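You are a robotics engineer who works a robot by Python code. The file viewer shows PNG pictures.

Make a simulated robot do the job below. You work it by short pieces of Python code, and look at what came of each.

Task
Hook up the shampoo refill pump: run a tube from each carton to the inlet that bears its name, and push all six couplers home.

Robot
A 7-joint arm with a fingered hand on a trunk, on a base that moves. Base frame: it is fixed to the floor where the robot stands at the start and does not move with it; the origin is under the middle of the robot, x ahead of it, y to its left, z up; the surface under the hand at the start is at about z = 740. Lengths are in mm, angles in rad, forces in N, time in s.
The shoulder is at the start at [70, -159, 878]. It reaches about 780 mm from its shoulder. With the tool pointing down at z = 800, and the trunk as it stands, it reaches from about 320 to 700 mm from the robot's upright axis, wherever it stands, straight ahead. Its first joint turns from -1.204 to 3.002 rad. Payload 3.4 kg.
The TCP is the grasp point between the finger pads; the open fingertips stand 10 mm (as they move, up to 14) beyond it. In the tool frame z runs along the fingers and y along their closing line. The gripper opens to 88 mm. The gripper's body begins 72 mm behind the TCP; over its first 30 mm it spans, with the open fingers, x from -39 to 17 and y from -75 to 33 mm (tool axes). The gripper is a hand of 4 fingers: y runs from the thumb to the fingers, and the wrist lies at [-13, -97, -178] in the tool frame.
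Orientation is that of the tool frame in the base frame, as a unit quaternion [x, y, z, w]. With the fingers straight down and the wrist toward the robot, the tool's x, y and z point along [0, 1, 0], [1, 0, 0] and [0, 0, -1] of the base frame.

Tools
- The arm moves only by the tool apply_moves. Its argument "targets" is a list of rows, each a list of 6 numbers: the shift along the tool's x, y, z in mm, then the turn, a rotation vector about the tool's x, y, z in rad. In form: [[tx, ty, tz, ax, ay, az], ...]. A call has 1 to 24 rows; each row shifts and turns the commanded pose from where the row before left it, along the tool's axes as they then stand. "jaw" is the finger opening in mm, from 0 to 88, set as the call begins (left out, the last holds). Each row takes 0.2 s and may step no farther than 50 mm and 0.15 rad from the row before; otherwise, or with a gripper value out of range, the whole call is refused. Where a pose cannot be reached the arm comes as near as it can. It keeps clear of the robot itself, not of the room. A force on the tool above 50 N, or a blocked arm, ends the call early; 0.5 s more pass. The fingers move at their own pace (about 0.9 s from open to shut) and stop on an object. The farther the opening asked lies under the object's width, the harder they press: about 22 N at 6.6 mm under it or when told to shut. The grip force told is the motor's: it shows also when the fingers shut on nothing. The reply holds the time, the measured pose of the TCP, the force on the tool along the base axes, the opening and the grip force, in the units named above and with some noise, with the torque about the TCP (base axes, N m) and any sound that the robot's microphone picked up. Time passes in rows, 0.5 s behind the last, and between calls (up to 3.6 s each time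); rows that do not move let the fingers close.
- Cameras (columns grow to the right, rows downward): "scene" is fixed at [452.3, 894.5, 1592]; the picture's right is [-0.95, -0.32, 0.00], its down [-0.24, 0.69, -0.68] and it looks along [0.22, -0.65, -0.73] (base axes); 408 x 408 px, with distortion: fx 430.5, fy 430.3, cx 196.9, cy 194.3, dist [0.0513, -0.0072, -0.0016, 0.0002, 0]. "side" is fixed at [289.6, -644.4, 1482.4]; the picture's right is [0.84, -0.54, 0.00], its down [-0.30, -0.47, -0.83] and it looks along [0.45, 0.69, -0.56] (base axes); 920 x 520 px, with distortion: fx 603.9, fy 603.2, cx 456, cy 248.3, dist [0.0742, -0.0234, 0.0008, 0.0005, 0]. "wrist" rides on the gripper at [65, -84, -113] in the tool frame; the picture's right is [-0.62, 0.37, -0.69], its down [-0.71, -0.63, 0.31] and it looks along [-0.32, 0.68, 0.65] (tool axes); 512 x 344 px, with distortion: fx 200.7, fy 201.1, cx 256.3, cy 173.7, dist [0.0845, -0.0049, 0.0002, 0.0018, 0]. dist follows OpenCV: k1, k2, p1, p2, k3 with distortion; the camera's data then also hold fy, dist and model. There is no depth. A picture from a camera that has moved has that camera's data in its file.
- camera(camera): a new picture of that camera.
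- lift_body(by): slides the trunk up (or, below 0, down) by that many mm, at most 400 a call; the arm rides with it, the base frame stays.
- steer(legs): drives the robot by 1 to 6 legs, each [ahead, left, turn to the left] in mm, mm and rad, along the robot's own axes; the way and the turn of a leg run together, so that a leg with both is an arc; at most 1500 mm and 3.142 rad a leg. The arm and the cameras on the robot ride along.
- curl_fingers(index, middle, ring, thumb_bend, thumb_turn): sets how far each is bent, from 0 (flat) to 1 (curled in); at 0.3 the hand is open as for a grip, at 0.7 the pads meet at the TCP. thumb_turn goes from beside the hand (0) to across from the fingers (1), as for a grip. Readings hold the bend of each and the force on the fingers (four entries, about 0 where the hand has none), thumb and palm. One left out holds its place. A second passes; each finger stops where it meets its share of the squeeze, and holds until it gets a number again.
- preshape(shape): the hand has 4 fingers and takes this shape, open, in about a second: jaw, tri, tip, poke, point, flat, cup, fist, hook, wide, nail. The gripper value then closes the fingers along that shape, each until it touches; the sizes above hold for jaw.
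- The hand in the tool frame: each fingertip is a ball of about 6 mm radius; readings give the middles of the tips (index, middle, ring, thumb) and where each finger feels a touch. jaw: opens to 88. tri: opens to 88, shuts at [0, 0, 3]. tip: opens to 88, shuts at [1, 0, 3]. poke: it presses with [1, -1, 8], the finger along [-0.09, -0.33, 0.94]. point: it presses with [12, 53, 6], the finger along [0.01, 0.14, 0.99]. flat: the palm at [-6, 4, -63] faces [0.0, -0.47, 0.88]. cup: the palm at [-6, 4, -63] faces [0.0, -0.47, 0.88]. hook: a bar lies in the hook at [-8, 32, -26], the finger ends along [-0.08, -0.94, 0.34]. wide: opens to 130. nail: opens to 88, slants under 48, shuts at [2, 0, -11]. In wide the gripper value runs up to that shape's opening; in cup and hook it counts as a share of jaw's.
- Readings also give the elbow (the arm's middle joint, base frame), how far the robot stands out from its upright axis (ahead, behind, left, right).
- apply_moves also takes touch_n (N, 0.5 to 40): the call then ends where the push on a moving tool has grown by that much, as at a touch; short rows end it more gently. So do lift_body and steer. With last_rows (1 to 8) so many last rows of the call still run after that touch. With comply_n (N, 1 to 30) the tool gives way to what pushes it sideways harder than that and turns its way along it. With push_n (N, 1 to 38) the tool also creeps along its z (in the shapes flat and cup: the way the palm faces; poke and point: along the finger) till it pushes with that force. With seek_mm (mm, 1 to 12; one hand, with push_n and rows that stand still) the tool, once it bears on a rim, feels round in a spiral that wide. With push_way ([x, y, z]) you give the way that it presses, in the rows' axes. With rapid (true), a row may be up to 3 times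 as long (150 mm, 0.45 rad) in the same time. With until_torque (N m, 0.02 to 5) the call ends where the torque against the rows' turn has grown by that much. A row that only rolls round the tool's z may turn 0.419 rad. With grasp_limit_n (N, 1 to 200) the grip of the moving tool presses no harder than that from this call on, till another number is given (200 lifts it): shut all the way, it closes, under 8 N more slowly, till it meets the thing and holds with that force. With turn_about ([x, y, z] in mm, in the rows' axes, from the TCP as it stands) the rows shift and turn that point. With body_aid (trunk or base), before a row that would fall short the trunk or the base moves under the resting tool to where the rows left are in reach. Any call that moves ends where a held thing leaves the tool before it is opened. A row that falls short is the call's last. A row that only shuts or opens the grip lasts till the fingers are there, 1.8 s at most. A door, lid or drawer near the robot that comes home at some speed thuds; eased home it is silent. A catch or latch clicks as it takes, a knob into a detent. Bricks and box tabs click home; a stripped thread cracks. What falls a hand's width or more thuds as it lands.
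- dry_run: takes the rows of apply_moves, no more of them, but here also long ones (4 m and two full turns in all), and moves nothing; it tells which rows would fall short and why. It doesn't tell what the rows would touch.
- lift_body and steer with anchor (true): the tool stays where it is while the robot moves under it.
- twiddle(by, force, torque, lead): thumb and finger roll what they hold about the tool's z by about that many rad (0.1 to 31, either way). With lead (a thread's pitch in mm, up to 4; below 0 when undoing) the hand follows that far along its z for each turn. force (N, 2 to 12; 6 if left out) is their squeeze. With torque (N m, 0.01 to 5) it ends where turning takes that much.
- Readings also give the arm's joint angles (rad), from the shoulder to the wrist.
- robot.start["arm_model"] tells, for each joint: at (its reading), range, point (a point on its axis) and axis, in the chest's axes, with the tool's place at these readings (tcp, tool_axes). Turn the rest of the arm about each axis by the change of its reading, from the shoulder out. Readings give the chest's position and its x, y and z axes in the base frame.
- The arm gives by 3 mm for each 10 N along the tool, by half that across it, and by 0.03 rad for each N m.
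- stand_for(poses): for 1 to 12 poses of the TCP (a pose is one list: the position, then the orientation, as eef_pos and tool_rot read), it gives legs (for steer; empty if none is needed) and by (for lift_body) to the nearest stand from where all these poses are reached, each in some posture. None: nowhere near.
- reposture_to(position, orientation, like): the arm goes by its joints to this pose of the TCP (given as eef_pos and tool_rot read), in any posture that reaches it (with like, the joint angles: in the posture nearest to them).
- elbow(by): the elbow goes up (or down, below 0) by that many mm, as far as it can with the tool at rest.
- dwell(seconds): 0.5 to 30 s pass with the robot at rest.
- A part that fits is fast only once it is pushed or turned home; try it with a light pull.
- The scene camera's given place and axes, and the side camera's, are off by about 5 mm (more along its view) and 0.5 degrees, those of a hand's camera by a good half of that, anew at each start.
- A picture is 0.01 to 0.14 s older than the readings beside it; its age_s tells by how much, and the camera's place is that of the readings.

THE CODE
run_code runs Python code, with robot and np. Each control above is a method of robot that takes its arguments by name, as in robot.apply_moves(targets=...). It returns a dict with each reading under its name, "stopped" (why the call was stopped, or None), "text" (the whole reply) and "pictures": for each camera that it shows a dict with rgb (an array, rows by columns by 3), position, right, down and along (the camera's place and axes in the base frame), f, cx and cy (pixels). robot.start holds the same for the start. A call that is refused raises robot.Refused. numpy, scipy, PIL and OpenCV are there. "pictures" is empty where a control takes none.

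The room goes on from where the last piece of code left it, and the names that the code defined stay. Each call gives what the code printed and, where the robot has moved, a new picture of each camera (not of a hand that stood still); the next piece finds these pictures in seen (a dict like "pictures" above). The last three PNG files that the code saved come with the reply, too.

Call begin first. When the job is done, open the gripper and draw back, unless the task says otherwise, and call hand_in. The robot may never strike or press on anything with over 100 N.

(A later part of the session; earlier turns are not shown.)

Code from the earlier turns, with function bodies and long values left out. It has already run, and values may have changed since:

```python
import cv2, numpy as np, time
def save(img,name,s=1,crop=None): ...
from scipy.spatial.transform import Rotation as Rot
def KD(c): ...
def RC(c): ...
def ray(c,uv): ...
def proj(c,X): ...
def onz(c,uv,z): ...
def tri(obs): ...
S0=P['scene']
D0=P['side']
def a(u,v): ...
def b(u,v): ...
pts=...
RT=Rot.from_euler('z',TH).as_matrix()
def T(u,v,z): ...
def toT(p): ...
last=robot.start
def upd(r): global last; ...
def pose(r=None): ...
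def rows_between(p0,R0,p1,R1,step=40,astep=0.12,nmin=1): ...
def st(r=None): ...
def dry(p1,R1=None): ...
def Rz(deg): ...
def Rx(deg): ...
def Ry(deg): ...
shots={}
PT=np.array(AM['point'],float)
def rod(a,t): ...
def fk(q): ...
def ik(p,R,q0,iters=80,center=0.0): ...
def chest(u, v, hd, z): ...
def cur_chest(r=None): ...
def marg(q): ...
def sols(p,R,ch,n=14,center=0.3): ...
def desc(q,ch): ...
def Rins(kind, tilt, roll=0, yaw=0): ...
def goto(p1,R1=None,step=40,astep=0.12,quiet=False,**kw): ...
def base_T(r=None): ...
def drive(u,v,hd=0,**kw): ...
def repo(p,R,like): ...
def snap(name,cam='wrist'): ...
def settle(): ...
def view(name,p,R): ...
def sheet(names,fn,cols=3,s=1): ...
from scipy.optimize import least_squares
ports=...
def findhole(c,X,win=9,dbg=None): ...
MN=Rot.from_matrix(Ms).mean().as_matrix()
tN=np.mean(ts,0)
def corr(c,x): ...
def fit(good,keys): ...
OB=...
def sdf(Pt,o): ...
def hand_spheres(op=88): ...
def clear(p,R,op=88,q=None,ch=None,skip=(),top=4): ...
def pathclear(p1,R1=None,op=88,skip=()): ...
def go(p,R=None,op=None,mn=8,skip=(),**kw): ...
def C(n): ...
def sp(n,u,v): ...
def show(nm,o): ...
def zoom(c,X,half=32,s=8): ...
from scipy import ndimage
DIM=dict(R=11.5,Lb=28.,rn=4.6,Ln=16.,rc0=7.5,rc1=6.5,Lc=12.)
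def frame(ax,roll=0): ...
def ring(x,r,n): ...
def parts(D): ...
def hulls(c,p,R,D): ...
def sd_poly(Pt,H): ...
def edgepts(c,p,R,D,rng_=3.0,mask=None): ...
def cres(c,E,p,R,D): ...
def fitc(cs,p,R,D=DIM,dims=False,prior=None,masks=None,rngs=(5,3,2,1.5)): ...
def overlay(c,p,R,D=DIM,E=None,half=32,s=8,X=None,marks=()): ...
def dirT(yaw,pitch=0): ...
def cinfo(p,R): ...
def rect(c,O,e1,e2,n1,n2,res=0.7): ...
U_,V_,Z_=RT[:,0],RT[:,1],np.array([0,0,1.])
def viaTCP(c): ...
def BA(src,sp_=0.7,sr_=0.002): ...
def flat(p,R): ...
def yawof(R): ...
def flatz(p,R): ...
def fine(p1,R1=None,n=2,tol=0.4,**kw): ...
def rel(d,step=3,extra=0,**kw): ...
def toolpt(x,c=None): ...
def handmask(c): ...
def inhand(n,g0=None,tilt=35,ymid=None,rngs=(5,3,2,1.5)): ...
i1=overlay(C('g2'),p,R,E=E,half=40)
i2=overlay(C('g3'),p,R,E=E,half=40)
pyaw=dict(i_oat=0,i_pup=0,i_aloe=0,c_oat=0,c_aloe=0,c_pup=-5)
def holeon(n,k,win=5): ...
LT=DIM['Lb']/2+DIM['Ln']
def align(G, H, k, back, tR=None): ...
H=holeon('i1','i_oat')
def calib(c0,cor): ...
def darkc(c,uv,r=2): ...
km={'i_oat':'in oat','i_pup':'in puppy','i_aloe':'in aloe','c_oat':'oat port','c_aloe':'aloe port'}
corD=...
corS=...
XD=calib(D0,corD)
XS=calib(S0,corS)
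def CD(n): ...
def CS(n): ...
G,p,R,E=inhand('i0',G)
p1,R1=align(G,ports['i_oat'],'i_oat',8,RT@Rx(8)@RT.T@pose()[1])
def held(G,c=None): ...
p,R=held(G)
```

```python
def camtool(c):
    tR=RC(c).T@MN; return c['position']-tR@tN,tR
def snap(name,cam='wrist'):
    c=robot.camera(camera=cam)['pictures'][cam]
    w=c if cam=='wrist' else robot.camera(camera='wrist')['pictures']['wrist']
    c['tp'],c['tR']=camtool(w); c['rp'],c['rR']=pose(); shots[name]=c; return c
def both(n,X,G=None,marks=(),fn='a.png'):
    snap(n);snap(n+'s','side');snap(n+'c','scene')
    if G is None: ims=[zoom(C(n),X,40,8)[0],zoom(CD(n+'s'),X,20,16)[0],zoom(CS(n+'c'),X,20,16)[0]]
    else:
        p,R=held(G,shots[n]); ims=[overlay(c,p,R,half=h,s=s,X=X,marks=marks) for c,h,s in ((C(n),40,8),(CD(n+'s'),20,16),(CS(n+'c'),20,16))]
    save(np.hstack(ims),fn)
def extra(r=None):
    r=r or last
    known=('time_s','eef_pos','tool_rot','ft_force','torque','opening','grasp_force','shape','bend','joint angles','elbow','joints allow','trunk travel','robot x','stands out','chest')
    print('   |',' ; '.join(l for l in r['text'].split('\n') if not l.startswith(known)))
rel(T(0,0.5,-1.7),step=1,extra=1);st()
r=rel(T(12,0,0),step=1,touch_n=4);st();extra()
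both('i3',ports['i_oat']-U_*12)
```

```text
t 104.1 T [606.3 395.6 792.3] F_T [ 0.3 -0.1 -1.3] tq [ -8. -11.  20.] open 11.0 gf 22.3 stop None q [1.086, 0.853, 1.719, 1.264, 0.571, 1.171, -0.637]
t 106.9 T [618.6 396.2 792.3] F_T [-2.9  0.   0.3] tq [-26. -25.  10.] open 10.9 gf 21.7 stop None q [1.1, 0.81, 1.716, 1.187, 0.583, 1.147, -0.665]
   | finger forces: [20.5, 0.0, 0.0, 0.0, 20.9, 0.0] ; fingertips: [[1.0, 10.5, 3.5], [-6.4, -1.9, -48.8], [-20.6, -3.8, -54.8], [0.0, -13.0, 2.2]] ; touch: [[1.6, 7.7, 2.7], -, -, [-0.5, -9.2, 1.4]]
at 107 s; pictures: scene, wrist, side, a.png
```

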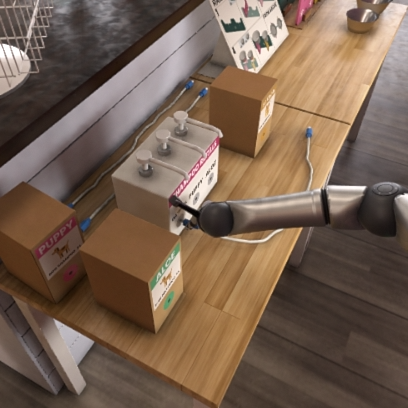

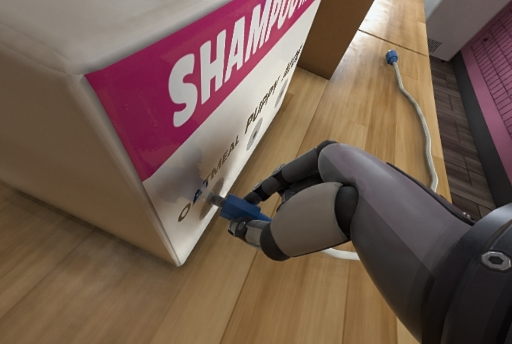

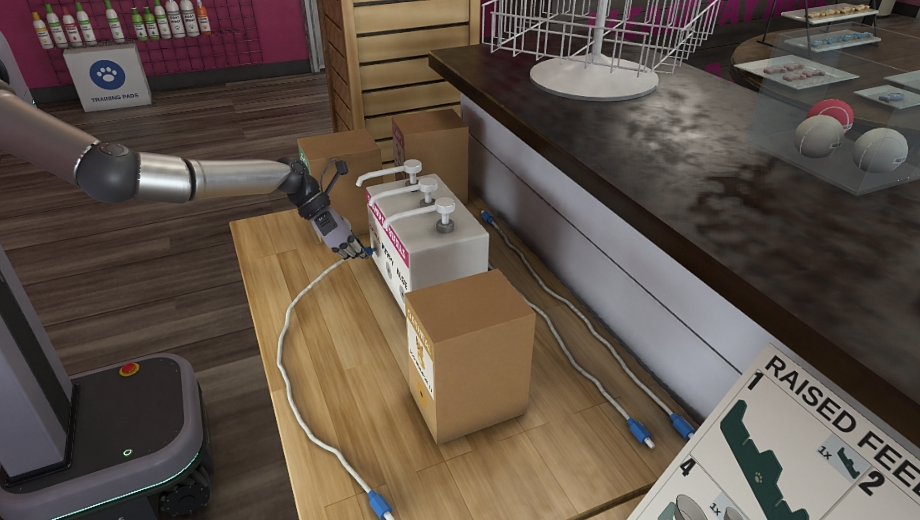

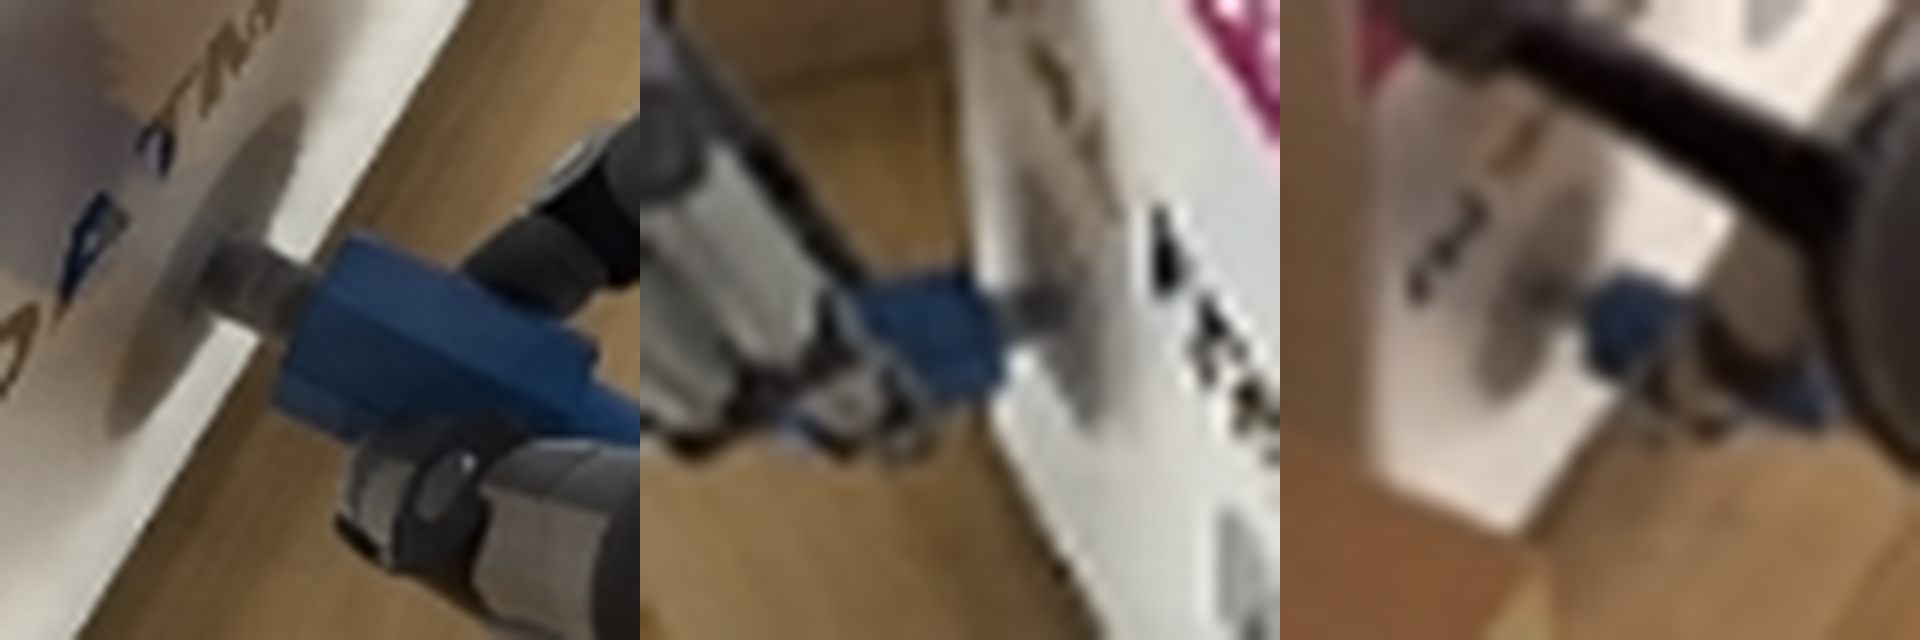

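```python
def push(N,d,fmax=25):
    R=pose()[1]
    r=upd(robot.apply_moves(targets=[[float(x) for x in R.T@N*d/2]+[0,0,0]]*2+[[0]*6]*3,touch_n=fmax))
    f=toT(r.get('mean force',r['ft_force']))
    snd=[l for l in r['text'].split('\n') if 'sound' in l or 'hear' in l or 'click' in l]
    print('T',toT(pose()[0]),'F',f,'tq',np.round(toT(r['torque'])*1000),'op',r['opening'],'ff',r['finger forces'][0],r['finger forces'][4],'tip',r['fingertips'][0],r['fingertips'][3],snd,r['stopped'] or '')
    return f,snd
for i in range(6):
    f,snd=push(U_,2,15)
    if -f[0]>14 or snd: break
extra()
both('i4',ports['i_oat']-U_*12)
```

```text
T [619.4 396.2 792.3] F [-4.9 -0.5 -0. ] tq [-17. -23. -10.] op 10.9 ff 20.9 21.0 tip [1.0, 10.5, 3.5] [0.0, -13.0, 2.2] [] 
T [622.2 395.4 793.4] F [-3.2 -0.2  0.2] tq [ 18.  13. -10.] op 10.9 ff 21.0 21.0 tip [1.0, 10.5, 3.5] [-1.0, -13.3, 2.2] [] 
T [622.4 395.5 793.5] F [-5.5  0.4 -0.5] tq [-11.   8. -20.] op 10.9 ff 20.9 21.9 tip [1.0, 10.5, 3.5] [0.1, -12.9, 2.2] [] 
T [622.8 396.2 792.1] F [-6.8  0.9 -0.1] tq [  7.  21. -10.] op 10.9 ff 20.7 21.9 tip [1.0, 10.5, 3.5] [0.1, -12.9, 2.2] [] 
T [623.8 394.6 791.3] F [-9.6  1.5  0.1] tq [17. 23. 50.] op 10.9 ff 20.4 22.4 tip [-0.4, 11.1, 2.3] [-0.9, -13.1, 1.6] [] 
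T [624.6 395.7 792.7] F [-12.7   2.    0.1] tq [25. 34. 50.] op 10.9 ff 20.3 22.8 tip [-0.4, 11.1, 2.3] [-0.9, -13.1, 1.6] [] 
   | mean force: [-12.22, 4.06, 0.1] ; finger forces: [20.3, 0.0, 0.1, 0.0, 22.8, 0.0] ; fingertips: [[-0.4, 11.1, 2.3], [-6.4, -1.9, -48.8], [-20.6, -3.8, -54.8], [-0.9, -13.1, 1.6]] ; touch: [[0.3, 7.7, 3.0], -, -, [-0.3, -9.0, 2.1]]
at 114 s; pictures: scene, wrist, side, a.png
```

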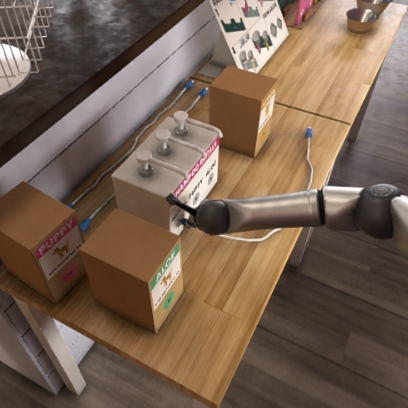

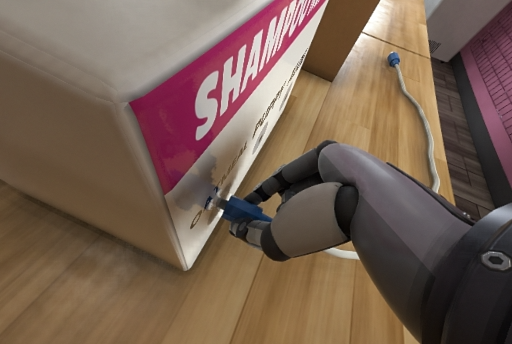

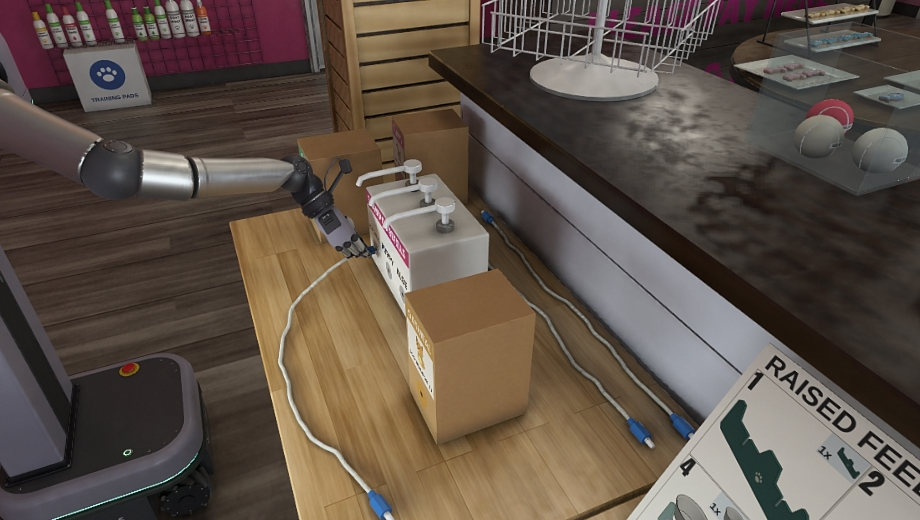

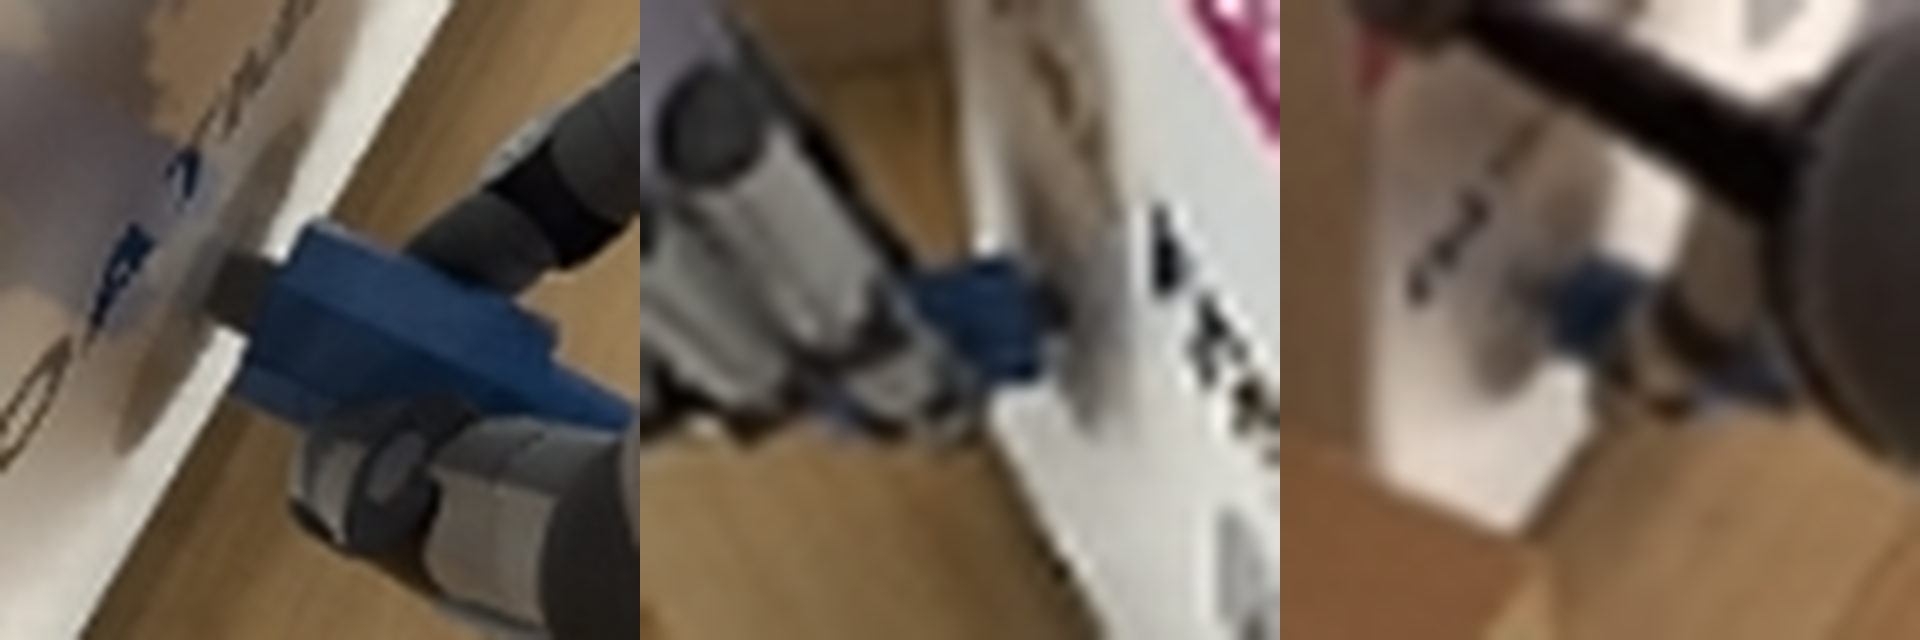

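```python
for i in range(6):
    lat=np.array([0,f[1],f[2]])*0.2
    f,snd=push(T(*(np.array([2.,0,0])+lat))/2,2,15)
    if -f[0]>24 or snd: break
extra()
both('i5',ports['i_oat']-U_*12)
```

```text
T [625.6 396.9 792.2] F [-15.2   2.1   0.8] tq [15. 33. 40.] op 10.9 ff 20.2 23.1 tip [-0.4, 11.1, 2.3] [-0.9, -13.1, 1.6] [] 
T [628.6 396.3 792.7] F [-13.1   1.9   0.3] tq [ -7. -21.  20.] op 11.0 ff 20.1 21.9 tip [-0.4, 11.1, 2.3] [0.3, -12.9, 2.0] ['heard: snap'] 
   | mean force: [-12.63, 4.0, 0.35] ; finger forces: [20.1, 0.0, 0.0, 0.0, 21.9, 0.0] ; fingertips: [[-0.4, 11.1, 2.3], [-6.4, -1.9, -48.8], [-20.6, -3.8, -54.8], [0.3, -12.9, 2.0]] ; touch: [[0.5, 8.6, 3.1], -, -, [0.4, -9.5, 1.2]] ; heard: snap
at 117 s; pictures: scene, wrist, side, a.png
```

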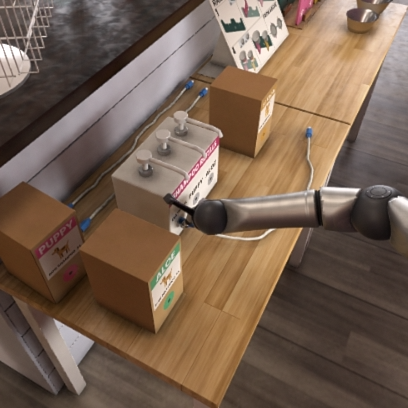

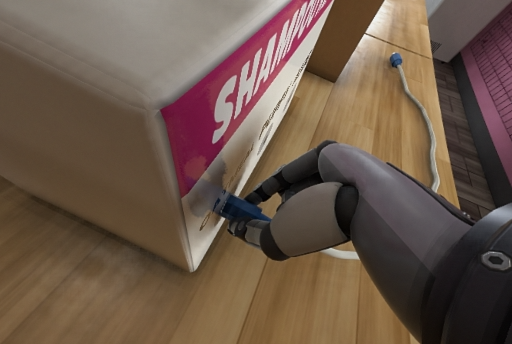

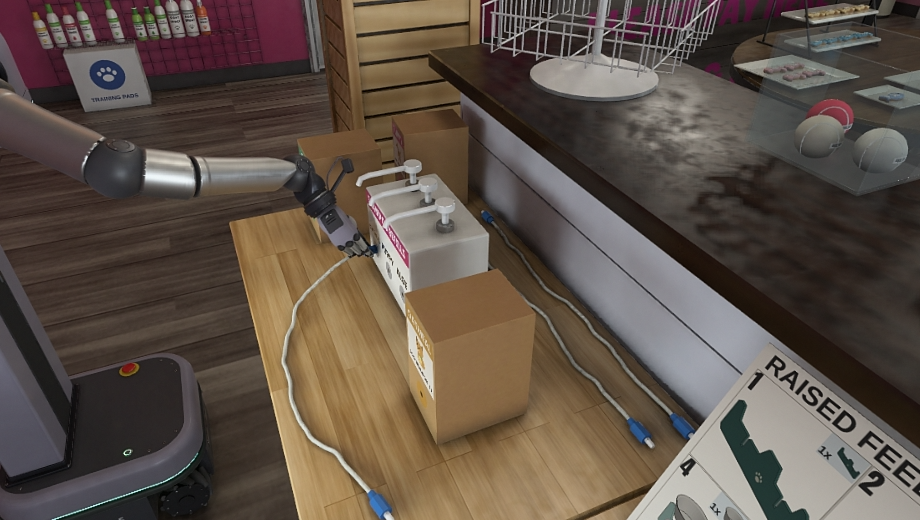

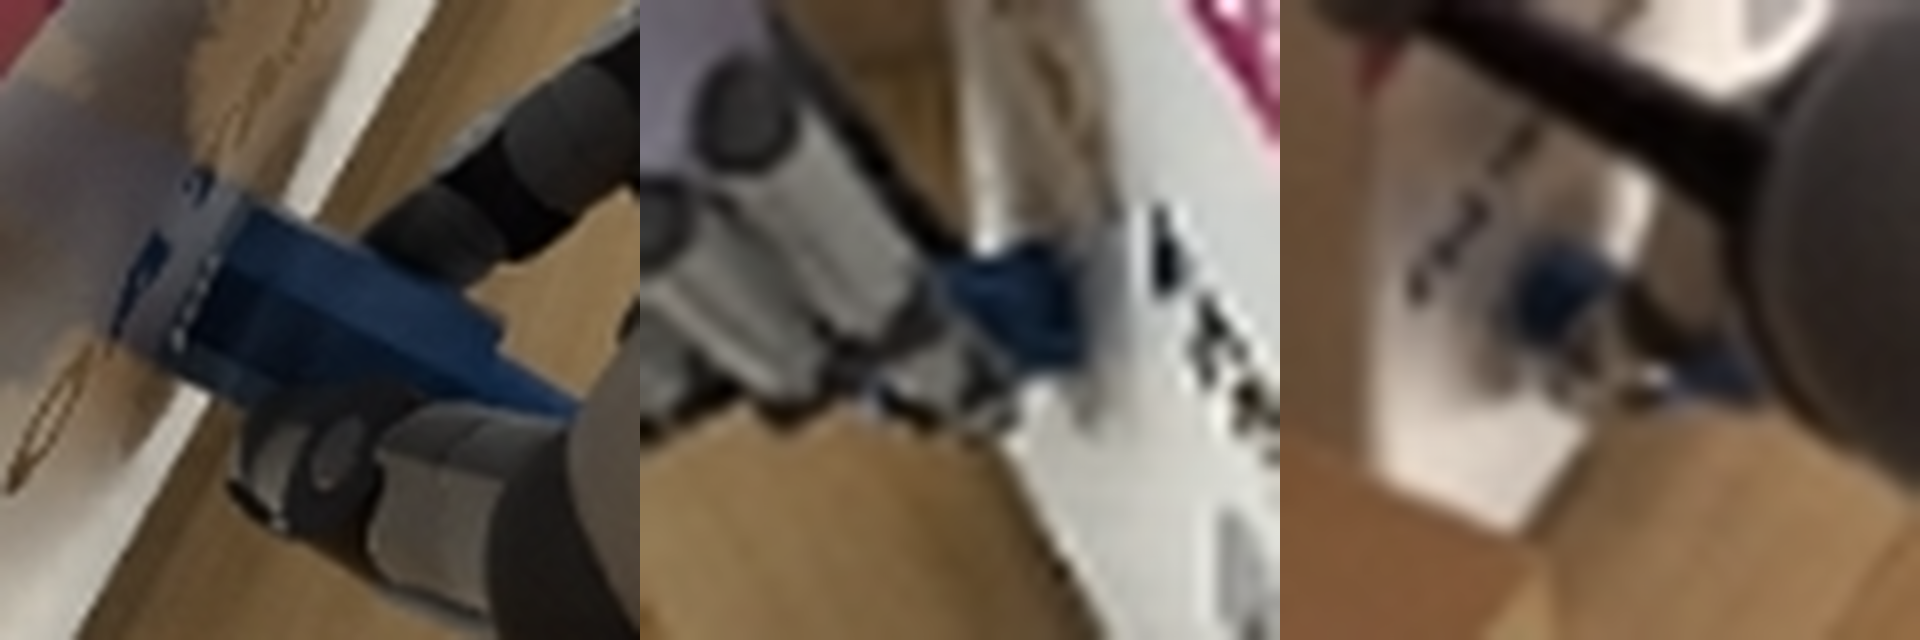

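```python
def pulltest(N,target=4.5):
    for i in range(10):
        fz=np.dot(RT@f_last[0],N) if i else -10
        f,snd=push(-N,3 if fz<-6 else 1.2,12); f_last[0]=f
        if np.dot(RT@f,N)>target: break
    push(N,np.dot(RT@f,N)*0.3,12)
f_last=[None]
pulltest(U_)
snap('i6')
upd(robot.apply_moves(targets=[[0]*6]*4,jaw=40)); st()
p0,R0=pose(); rel(-R0[:,2]*45,step=8); st()
both('i7',ports['i_oat']-U_*12)
```

```text
T [628.4 396.8 791.5] F [-8.3  1.1 -0.5] tq [ 8. 11. 60.] op 11.0 ff 19.9 21.1 tip [-0.4, 11.1, 2.3] [2.0, -13.0, 1.8] [] 
T [627.8 396.9 792.9] F [-2.7  0.5 -0.5] tq [-25.  26.  70.] op 11.0 ff 20.2 20.2 tip [1.3, 10.7, 2.4] [2.0, -13.0, 1.8] [] 
T [627.6 396.8 792.8] F [1.1 0.5 0. ] tq [ 23. -17.  30.] op 11.0 ff 20.0 20.9 tip [1.3, 10.7, 2.4] [2.0, -13.0, 1.8] [] 
T [627.5 396.7 792.7] F [2.4 1.  0.9] tq [-15.  28.  30.] op 11.0 ff 19.8 21.2 tip [1.3, 10.7, 2.4] [2.0, -13.0, 1.8] [] 
T [627.3 396.8 792.6] F [5.7 0.3 0.8] tq [-26. -25.  20.] op 11.0 ff 20.7 21.1 tip [-0.2, 11.1, 3.5] [2.0, -13.0, 1.8] [] 
T [627.7 396.7 792.6] F [4.2 1.3 1.3] tq [38. 16. 20.] op 11.0 ff 20.8 21.9 tip [-0.2, 11.1, 3.5] [1.6, -13.6, 1.7] [] 
t 126.2 T [628.  396.5 792.3] F_T [-0.   0.1  0.5] tq [-18. -13.  20.] open 39.3 gf 0.0 stop None q [1.115, 0.777, 1.707, 1.129, 0.595, 1.131, -0.682]
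t 127.9 T [601.6 391.5 831. ] F_T [-0.5  0.4  0.2] tq [28. 15.  0.] open 39.3 gf 0.1 stop None q [1.155, 0.923, 1.709, 1.37, 0.621, 1.237, -0.661]
at 128 s; pictures: scene, wrist, side, a.png
```

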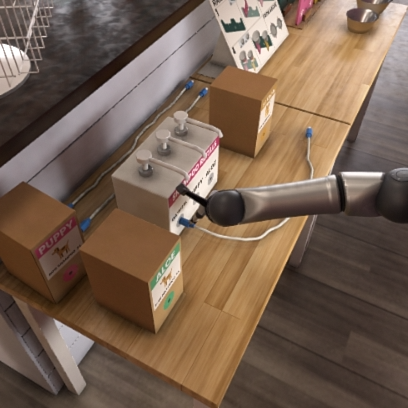

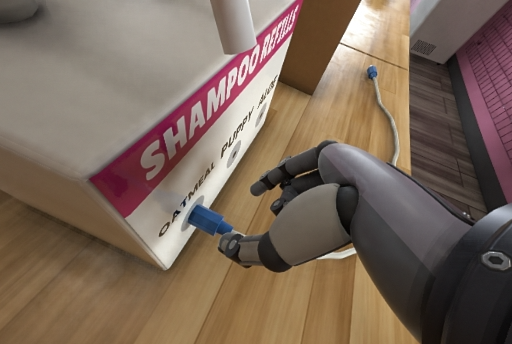

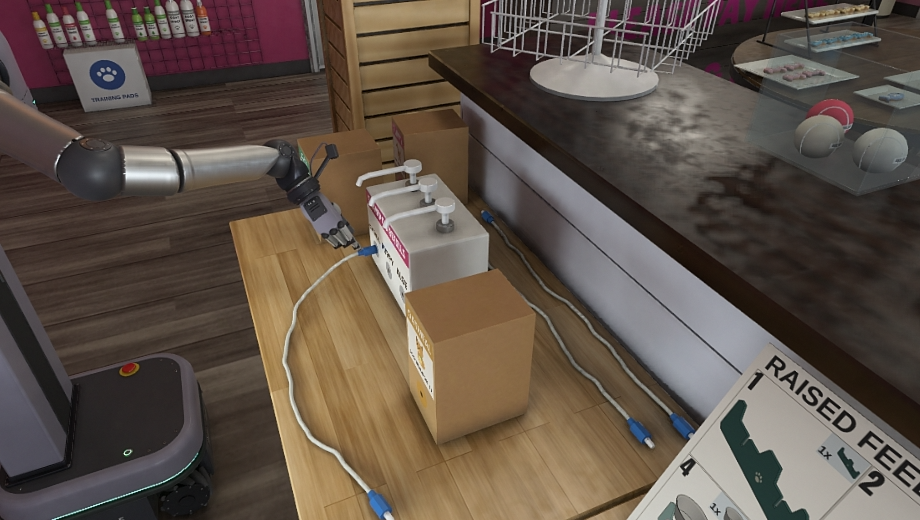

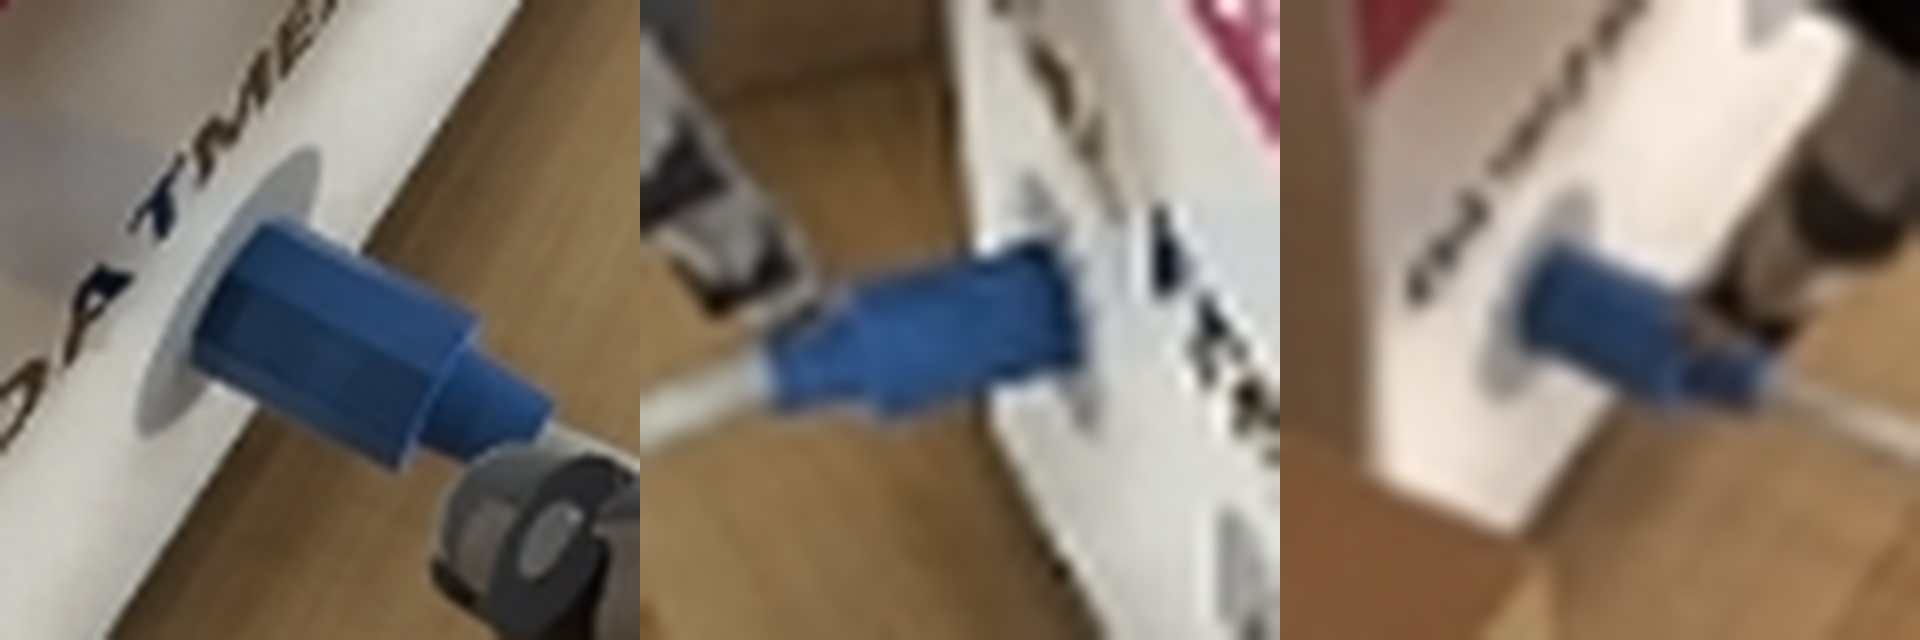

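```python
def blobs(c,minpx=12):
    im=c['rgb'].astype(float);m=((im[...,2]-im[...,0])>28)&((im[...,2]-im[...,1])>14)&(im[...,2]>1.6*im[...,0])
    lab,n=ndimage.label(m);out=[]
    for i in range(1,n+1):
        ys,xs=np.nonzero(lab==i)
        if len(xs)>=minpx: out.append(np.c_[xs,ys].astype(float))
    return out
def ontable(c,minpx=12):
    for B in blobs(c,minpx):
        X=toT(onz(c,B.mean(0),749))
        if 350<X[0]<1000 and -260<X[1]<740:
            Q=np.array([toT(onz(c,q,749))[:2] for q in B[::max(1,len(B)//150)]]);w,v=np.linalg.eigh(np.cov(Q.T))
            print('  blob',X[:2],'px',len(B),'axis %.0f'%(np.degrees(np.arctan2(v[1,1],v[0,1]))%180))
ontable(CD('i7s'));print();ontable(CS('i7c'))
p,R,D,Es,q=fitc([CS('i7c'),CD('i7s'),C('i7')],T(475,-112,749),frame(dirT(-80)),prior=flatz,rngs=(4,3,2,1.5));print(cinfo(p,R),q)
save(np.hstack([overlay(c,p,R,E=E,half=20,s=12) for c,E in zip([CS('i7c'),CD('i7s'),C('i7')],Es)]),'a.png');cp,cR=p,R
def hand_spheres(op=88):
    h=op/2+6;S=[]
    for f in np.linspace(0,1,5): S.append([2*f,h+(max(h,34)+4-h)*np.sin(f*2.2)-f*f*max(h-28,0),2-f*65,7+3*f,0])
    if last['shape']=='tip':
        for x in (-10,-24): S+=[[x,26,-62,10,0],[x,24,-31,8,0],[x+2,8,-30,7,0]]
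    else:
        for x in (-9,-23):
            for f in np.linspace(0,1,5): S.append([x-4*f,h+(max(h,34)+4-h)*np.sin(f*2.2)-f*f*max(h-28,0),2-f*65,7+3*f,0])
    for f in np.linspace(0,1,5): S.append([0,-h+(h-45)*f,1-f*70,8+9*f,1])
    for x in (-22,3):
        for y,z in ((15,-75),(-10,-88),(-35,-95),(-55,-95)): S.append([x,y,z,18,2])
    S+= [[-13,-48,-120,36,3],[-13,-64,-135,44,3],[-13,-97,-178,48,3],[67,-88,-117,25,4],[40,-88,-135,16,4]]
    return np.array(S,float)
OB['spout']=[685,316,68,92,936,968,0];OB['knobs']=[730,316,16,96,911,968,0];OB['oat']=[665,2.5,74,56,740,941,0]
def track(poses,ch,q0,center=0.15):
    c,Rc=ch;qs=[];q=q0
    for p,R in poses:
        q,e=ik(Rc.T@(p-c),Rc.T@R,q,35,center)
        if e>6e-3: return None
        qs.append(q)
    return qs
def interp(keys,n=3):
    out=[keys[0]]
    for (p0,R0),(p1,R1) in zip(keys,keys[1:]):
        rv=Rot.from_matrix(R0.T@R1).as_rotvec()
        for f in np.arange(1,n+1)/n: out.append((p0+(p1-p0)*f,R0@Rot.from_rotvec(rv*f).as_matrix()))
    return out
def armclear(q,ch):
    c,Rc=ch;ps=fk(q)[2]@Rc.T+c;L=np.vstack([np.linspace(ps[3],ps[5],8),np.linspace(ps[1],ps[3],8)])@RT;rad=np.r_[np.linspace(55,45,8),np.full(8,60)]
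    return min((sdf(L,o)-rad).min() for o in OB.values())
SEEDS=[np.array(x) for x in ([1.5,.8,1.2,1.7,.6,1.1,-.8],[2.,.5,.3,1.7,.8,.5,-.5],[1.3,.4,1.5,1.5,1.,1.5,1.],[2.1,.2,.2,1.6,-1,.5,1.],[1.8,.8,.8,1.7,-1,-1,-1])]
def search(keys,stands,top=6,n=2):
    poses=interp(keys,n);out=[]
    for s in stands:
        ch=chest(*s);c,Rc=ch
        sh=c+Rc@PT[1]
        if max(np.linalg.norm(p+R@[-13,-97,-178]-sh) for p,R in poses)>560: continue
        best=None
        for q0 in SEEDS:
            q,e=ik(Rc.T@(poses[0][0]-c),Rc.T@poses[0][1],q0,50,0.3)
            if e>6e-3: continue
            qs=track(poses,ch,q)
            if qs is None: continue
            m=min(marg(q) for q in qs);ac=min(armclear(q,ch) for q in qs)
            sc=min(m,ac/60,min(q[3] for q in qs)-0.35)
            if best is None or sc>best[0]: best=(sc,s,m,ac,qs)
        if best: out.append(best)
    out.sort(key=lambda o:-o[0])
    for o in out[:top]: print('%.2f'%o[0],o[1],'m %.2f ac %.0f'%o[2:4],np.array2string(o[4][0],precision=2),np.array2string(o[4][-1],precision=2))
    return out
Rg=Rins(1,35,0,yawof(cR)); pg=cp-cR[:,0]*2-Rg@np.array([0,0,3.]);print(clear(pg,Rg,38),clear(T(575,2.5,792),Rins(1,35,-10),20))
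t0=time.time()
res=search([(pg,Rg),(T(575,2.5,792),Rins(1,35,-10))],[(u,v,h,z) for u in (60,) for v in (200,350,500) for h in (0,-30,-60) for z in (1050,1200)]);print(time.time()-t0)
```

```text
blob [937.  477.3] px 70 axis 81
  blob [644.  454.6] px 124 axis 13
  blob [ 937.5 -174.6] px 288 axis 82
  blob [ 873.4 -156.5] px 275 axis 84
  blob [ 485.2 -115.8] px 337 axis 102

  blob [ 935.1 -169.3] px 27 axis 99
  blob [ 872.1 -152.8] px 28 axis 103
  blob [ 488.9 -116.1] px 24 axis 105
  blob [651.2 368. ] px 45 axis 163
  blob [864.  491.1] px 63 axis 103
centre [ 486.5 -119.   748.9] yaw -74.8 pitch -0.1 roll -6 tip [ 493.6 -145.   748.8] (101, 0.18)
[(-7, 'oat', 'wrist'), (3, 'table', 'thumb'), (152, 'pump', 'wrist'), (173, 'spout', 'wrist')] [(7, 'oat', 'thumb'), (40, 'table', 'thumb'), (91, 'pump', 'cam'), (102, 'spout', 'cam')]
-0.06 (60, 200, 0, 1050) m 0.49 ac -4 [1.9  0.49 0.46 1.54 1.87 1.52 0.69] [2.08 0.23 0.43 1.94 1.14 1.34 0.31]
-0.06 (60, 200, 0, 1200) m 0.54 ac -4 [1.33 0.42 0.71 1.06 1.66 1.47 0.65] [1.58 0.17 0.43 1.55 0.95 1.32 0.42]
-0.06 (60, 200, -30, 1050) m 0.22 ac -4 [ 1.58 -0.12  0.86  0.96  1.66  1.79  0.44] [ 1.75 -0.13  0.92  1.52  0.95  1.5  -0.09]
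-0.06 (60, 350, 0, 1050) m 0.56 ac -4 [1.91 0.74 0.34 1.35 1.68 1.44 0.37] [2.21 0.44 0.05 1.95 0.85 1.05 0.31]
-0.06 (60, 350, 0, 1200) m 0.65 ac -4 [1.23 0.62 0.76 0.78 1.54 1.36 0.3 ] [1.64 0.46 0.24 1.56 0.69 1.1  0.44]
-0.06 (60, 350, -30, 1050) m 0.35 ac -4 [1.52 0.05 0.82 0.7  1.51 1.66 0.08] [ 1.83  0.17  0.75  1.56  0.82  1.22 -0.17]
4.941699743270874
at 128 s; pictures: a.png
```

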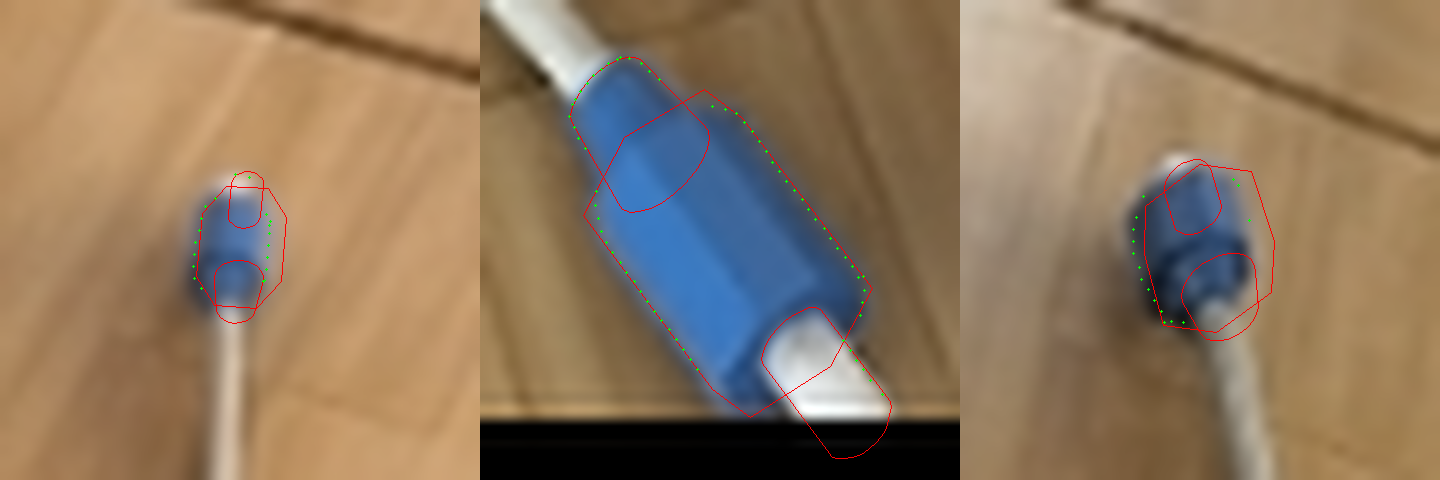

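```python
def ring(x,r,n): t=(np.arange(n)+.5)*2*np.pi/n; return np.c_[np.full(n,x),r*np.cos(t),r*np.sin(t)]
def parts(D):
    h=D['Lb']/2
    return [np.vstack([ring(h,D['R'],8),ring(-h,D['R'],8)]),np.vstack([ring(-h,D['rc0'],24),ring(-h-D['Lc'],D['rc1'],24)]),
            np.vstack([ring(h,D['rn'],24),ring(h+D['Ln']-1,D['rn'],24),ring(h+D['Ln'],D['rn']-1,24)])]
DIM['R']=9.6
p,R,D,Es,q=fitc([C(n) for n in ['M0','M1','M2','M3']],T(499.5,653.9,749),frame(dirT(86)),dims=True,prior=flatz);print(cinfo(p,R),{k:round(float(v),2) for k,v in D.items()},q)
for tl in (35,40):
  for yw in (-75,-70,-66):
    for rl in (0,4):
        Rg=Rins(1,tl,rl,yw);print(tl,yw,rl,clear(cp+[0,0,3],Rg,36,top=2))
go(T(500,330,900),Rins(1,35,8,0))
drive(50,330,0);st();print(clear(*pose(),op=40,q=last['joint angles']))
```

```text
centre [499.1 653.8 748.9] yaw 86.0 pitch -0.8 roll 0 tip [501.  680.7 748.5] {'R': 9.25, 'Lb': 25.2, 'rn': 3.93, 'Ln': 14.16, 'rc0': 5.95, 'rc1': 4.71, 'Lc': 11.56} (455, 0.44)
35 -75 0 [(-8, 'oat', 'wrist'), (3, 'table', 'thumb')]
35 -75 4 [(2, 'oat', 'wrist'), (2, 'table', 'fing')]
35 -70 0 [(3, 'table', 'thumb'), (4, 'oat', 'wrist')]
35 -70 4 [(2, 'table', 'fing'), (13, 'oat', 'wrist')]
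35 -66 0 [(3, 'table', 'thumb'), (9, 'oat', 'cam')]
35 -66 4 [(2, 'table', 'fing'), (19, 'oat', 'cam')]
40 -75 0 [(-5, 'oat', 'wrist'), (3, 'table', 'thumb')]
40 -75 4 [(2, 'table', 'fing'), (4, 'oat', 'wrist')]
40 -70 0 [(3, 'table', 'thumb'), (8, 'oat', 'cam')]
40 -70 4 [(2, 'table', 'fing'), (16, 'oat', 'wrist')]
40 -66 0 [(3, 'table', 'thumb'), (10, 'oat', 'cam')]
40 -66 4 [(2, 'table', 'fing'), (19, 'oat', 'cam')]
t 129.2 T [499.7 330.7 898.8] F_T [-0.7 -0.3 -0.4] tq [  2. -10. -20.] open 39.3 gf 0.0 stop None q [1.196, 1.428, 1.707, 1.885, 0.674, 1.237, -0.635]
base [ 56.5 329.3   0.5] None
t 131.9 T [572.7 -78.3 900.2] F_T [ 0.1 -0.5 -0.3] tq [0. 0. 0.] open 39.3 gf 0.0 stop None q [1.196, 1.426, 1.707, 1.885, 0.674, 1.241, -0.635]
[(10, 'oat', 'thumb'), (148, 'table', 'fing'), (228, 'spout', 'cam'), (234, 'pump', 'cam')]
at 132 s; pictures: scene, wrist, side
```

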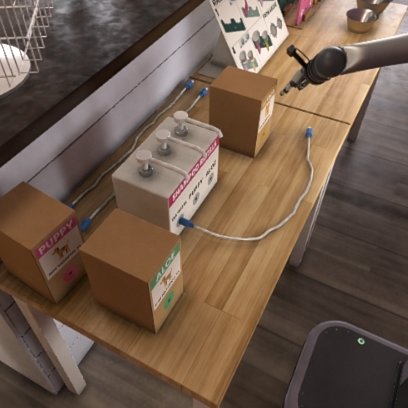

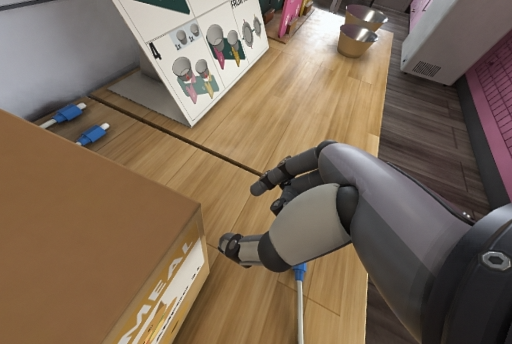

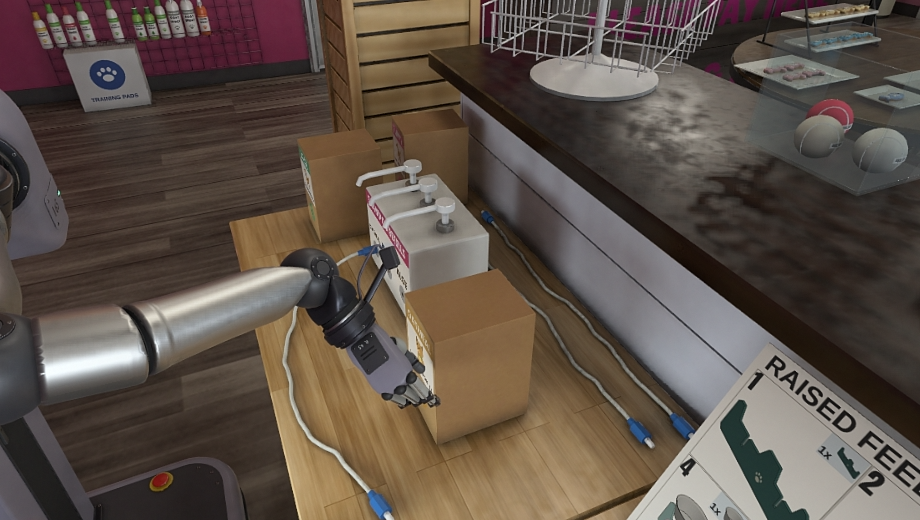

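```python
_drive=drive
def drive(u,v,hd=0,mn=25,**kw):
    if not kw.get('anchor'):
        u0,v0,h0=base_T();p,R=pose();b0=T(u0,v0,0);c,Rc=cur_chest();q=last['joint angles'];worst=(999,)
        for f in np.linspace(0,1,8):
            Rr=Rz((hd-h0)*f);worst=min(worst,clear(b0+Rr@(p-b0),Rr@R,last['opening'],q,(b0+Rr@(c-b0),Rr@Rc),top=1)[0])
        for f in np.linspace(0,1,15):
            bb=b0+(T(u,v,0)-b0)*f;worst=min(worst,clear(bb+Rr@(p-b0),Rr@R,last['opening'],q,(bb+Rr@(c-b0),Rr@Rc),top=1)[0])
        if worst[0]<mn: raise RuntimeError('drive clearance %s'%(worst,))
    return _drive(u,v,hd,**kw)
def ac(): print('   clear',clear(*pose(),op=last['opening'],q=last['joint angles']),'elbow',toT(last['elbow']))
go(T(500,-90,920),Rins(1,35,4,-10))
upd(robot.elbow(by=200));st();ac()
go(T(490,-110,900),Rins(1,38,3,-68));ac()
Rg=Rins(1,38,3,-68)
go(cp+[0,0,70],Rg);ac();settle();snap('g0')
p,R,D,Es,q=fitc([C('g0')],cp,cR,prior=flatz);print(cinfo(p,R),q)
save(overlay(C('g0'),p,R,E=Es[0],half=60,s=6),'a.png')
```

```text
t 132.8 T [500.9 -91.8 918.8] F_T [ 0.7  0.  -0.4] tq [ 30.   5. -20.] open 39.3 gf 0.1 stop None q [1.215, 1.595, 1.676, 2.143, 0.63, 1.461, -0.459]
t 134.1 T [501.  -91.4 919.1] F_T [ 0.2  0.5 -0.3] tq [  5. -30. -20.] open 39.3 gf 0.0 stop None q [1.208, 1.59, 1.665, 2.138, 0.621, 1.454, -0.449]
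   clear [(78, 'oat', 'thumb'), (169, 'table', 'fing'), (253, 'spout', 'cam'), (267, 'pump', 'cam')] elbow [ 150.4 -113.1 1133.1]
t 136.4 T [ 489.6 -109.6  901. ] F_T [0.2 0.4 0.8] tq [-13.  18.  10.] open 39.3 gf 0.0 stop None q [1.485, 1.143, 1.381, 1.635, 1.037, 2.016, 0.325]
   clear [(58, 'oat', 'wrist'), (151, 'table', 'fing'), (169, 'spout', 'forearm'), (184, 'pump', 'forearm')] elbow [ 268.7  -76.5 1119.9]
t 137.4 T [ 487.3 -120.   818.7] F_T [-0.3 -0.  -0.8] tq [-13. -43.   0.] open 39.3 gf 0.0 stop None q [1.382, 1.061, 1.246, 1.492, 1.038, 1.796, 0.398]
   clear [(16, 'oat', 'forearm'), (69, 'table', 'fing'), (161, 'pump', 'forearm'), (167, 'spout', 'forearm')] elbow [ 284.7  -63.8 1097.5]
centre [ 489.8 -117.4  748.9] yaw -75.2 pitch 0.0 roll 0 tip [ 496.7 -143.5  748.9] (43, 0.51)
at 138 s; pictures: scene, wrist, side, a.png
```

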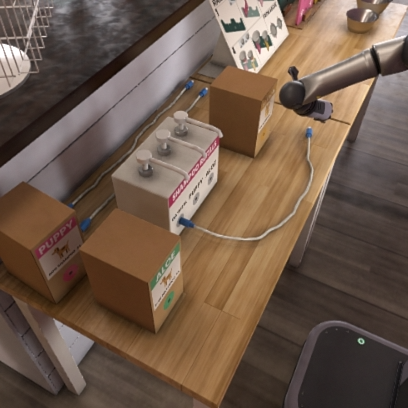

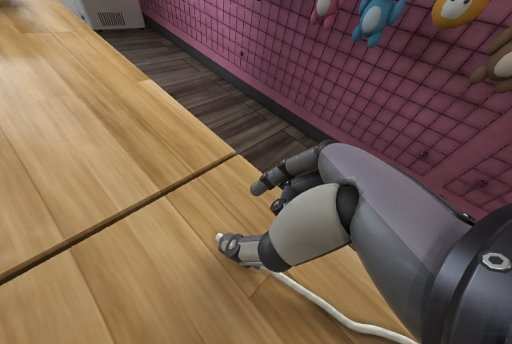

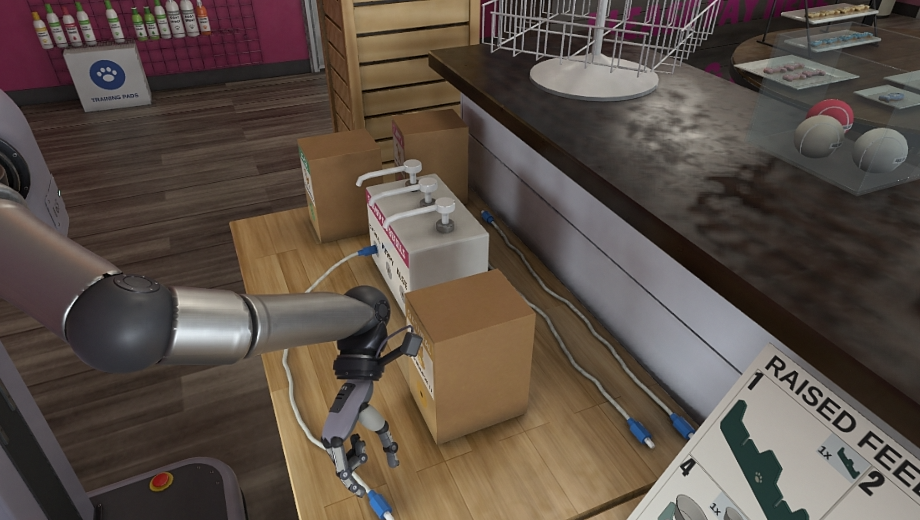

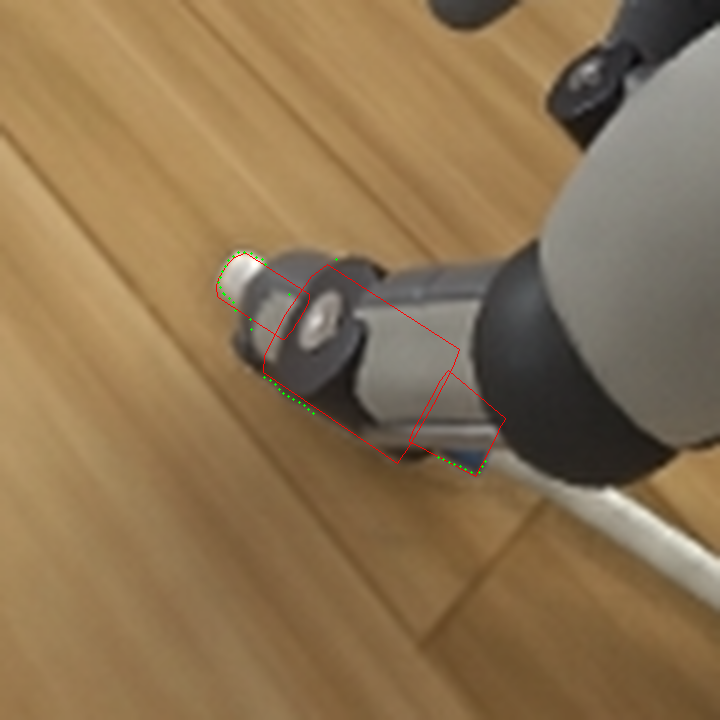

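```python
def openmask():
    m=np.zeros((344,512),np.uint8)
    cv2.fillPoly(m,[np.array([[215,252],[216,238],[224,231],[240,231],[245,234],[266,231],[274,210],[300,195],[330,190],[360,260],[270,277],[240,268]],np.int32)],1)
    return m
def look_table(n,cp,cR,fn='a.png',rngs=(5,3,2,1.5)):
    snap(n);p,R,D,Es,q=fitc([C(n)],cp,cR,prior=flatz,masks=[openmask()],rngs=rngs);print(cinfo(p,R),q)
    c=shots[n];off=c['rp']-c['tp'];print('reading minus camera-derived TCP',toT(off))
    save(overlay(C(n),p,R,E=Es[0],half=50,s=7,marks=[toolpt(t,c) for t in last['fingertips'][::3]]),fn);return p,R
go(cp+[0,0,24]-cR[:,0]*2,Rg,mn=5);ac();settle()
cp,cR=look_table('g1',p,cR)
```

```text
t 138.9 T [ 484.1 -115.2  773.1] F_T [ 0.3 -0.2  0.8] tq [ 21.  -7. -20.] open 39.3 gf 0.1 stop None q [1.295, 0.986, 1.213, 1.393, 1.042, 1.695, 0.442]
   clear [(16, 'oat', 'cam'), (23, 'table', 'fing'), (155, 'pump', 'forearm'), (167, 'spout', 'forearm')] elbow [ 298.1  -53.1 1073.5]
centre [ 489.6 -117.2  748.9] yaw -75.8 pitch -0.0 roll 0 tip [ 496.3 -143.4  748.9] (86, 0.1)
reading minus camera-derived TCP [-0.   2.5  1. ]
at 139 s; pictures: scene, wrist, side, a.png
```

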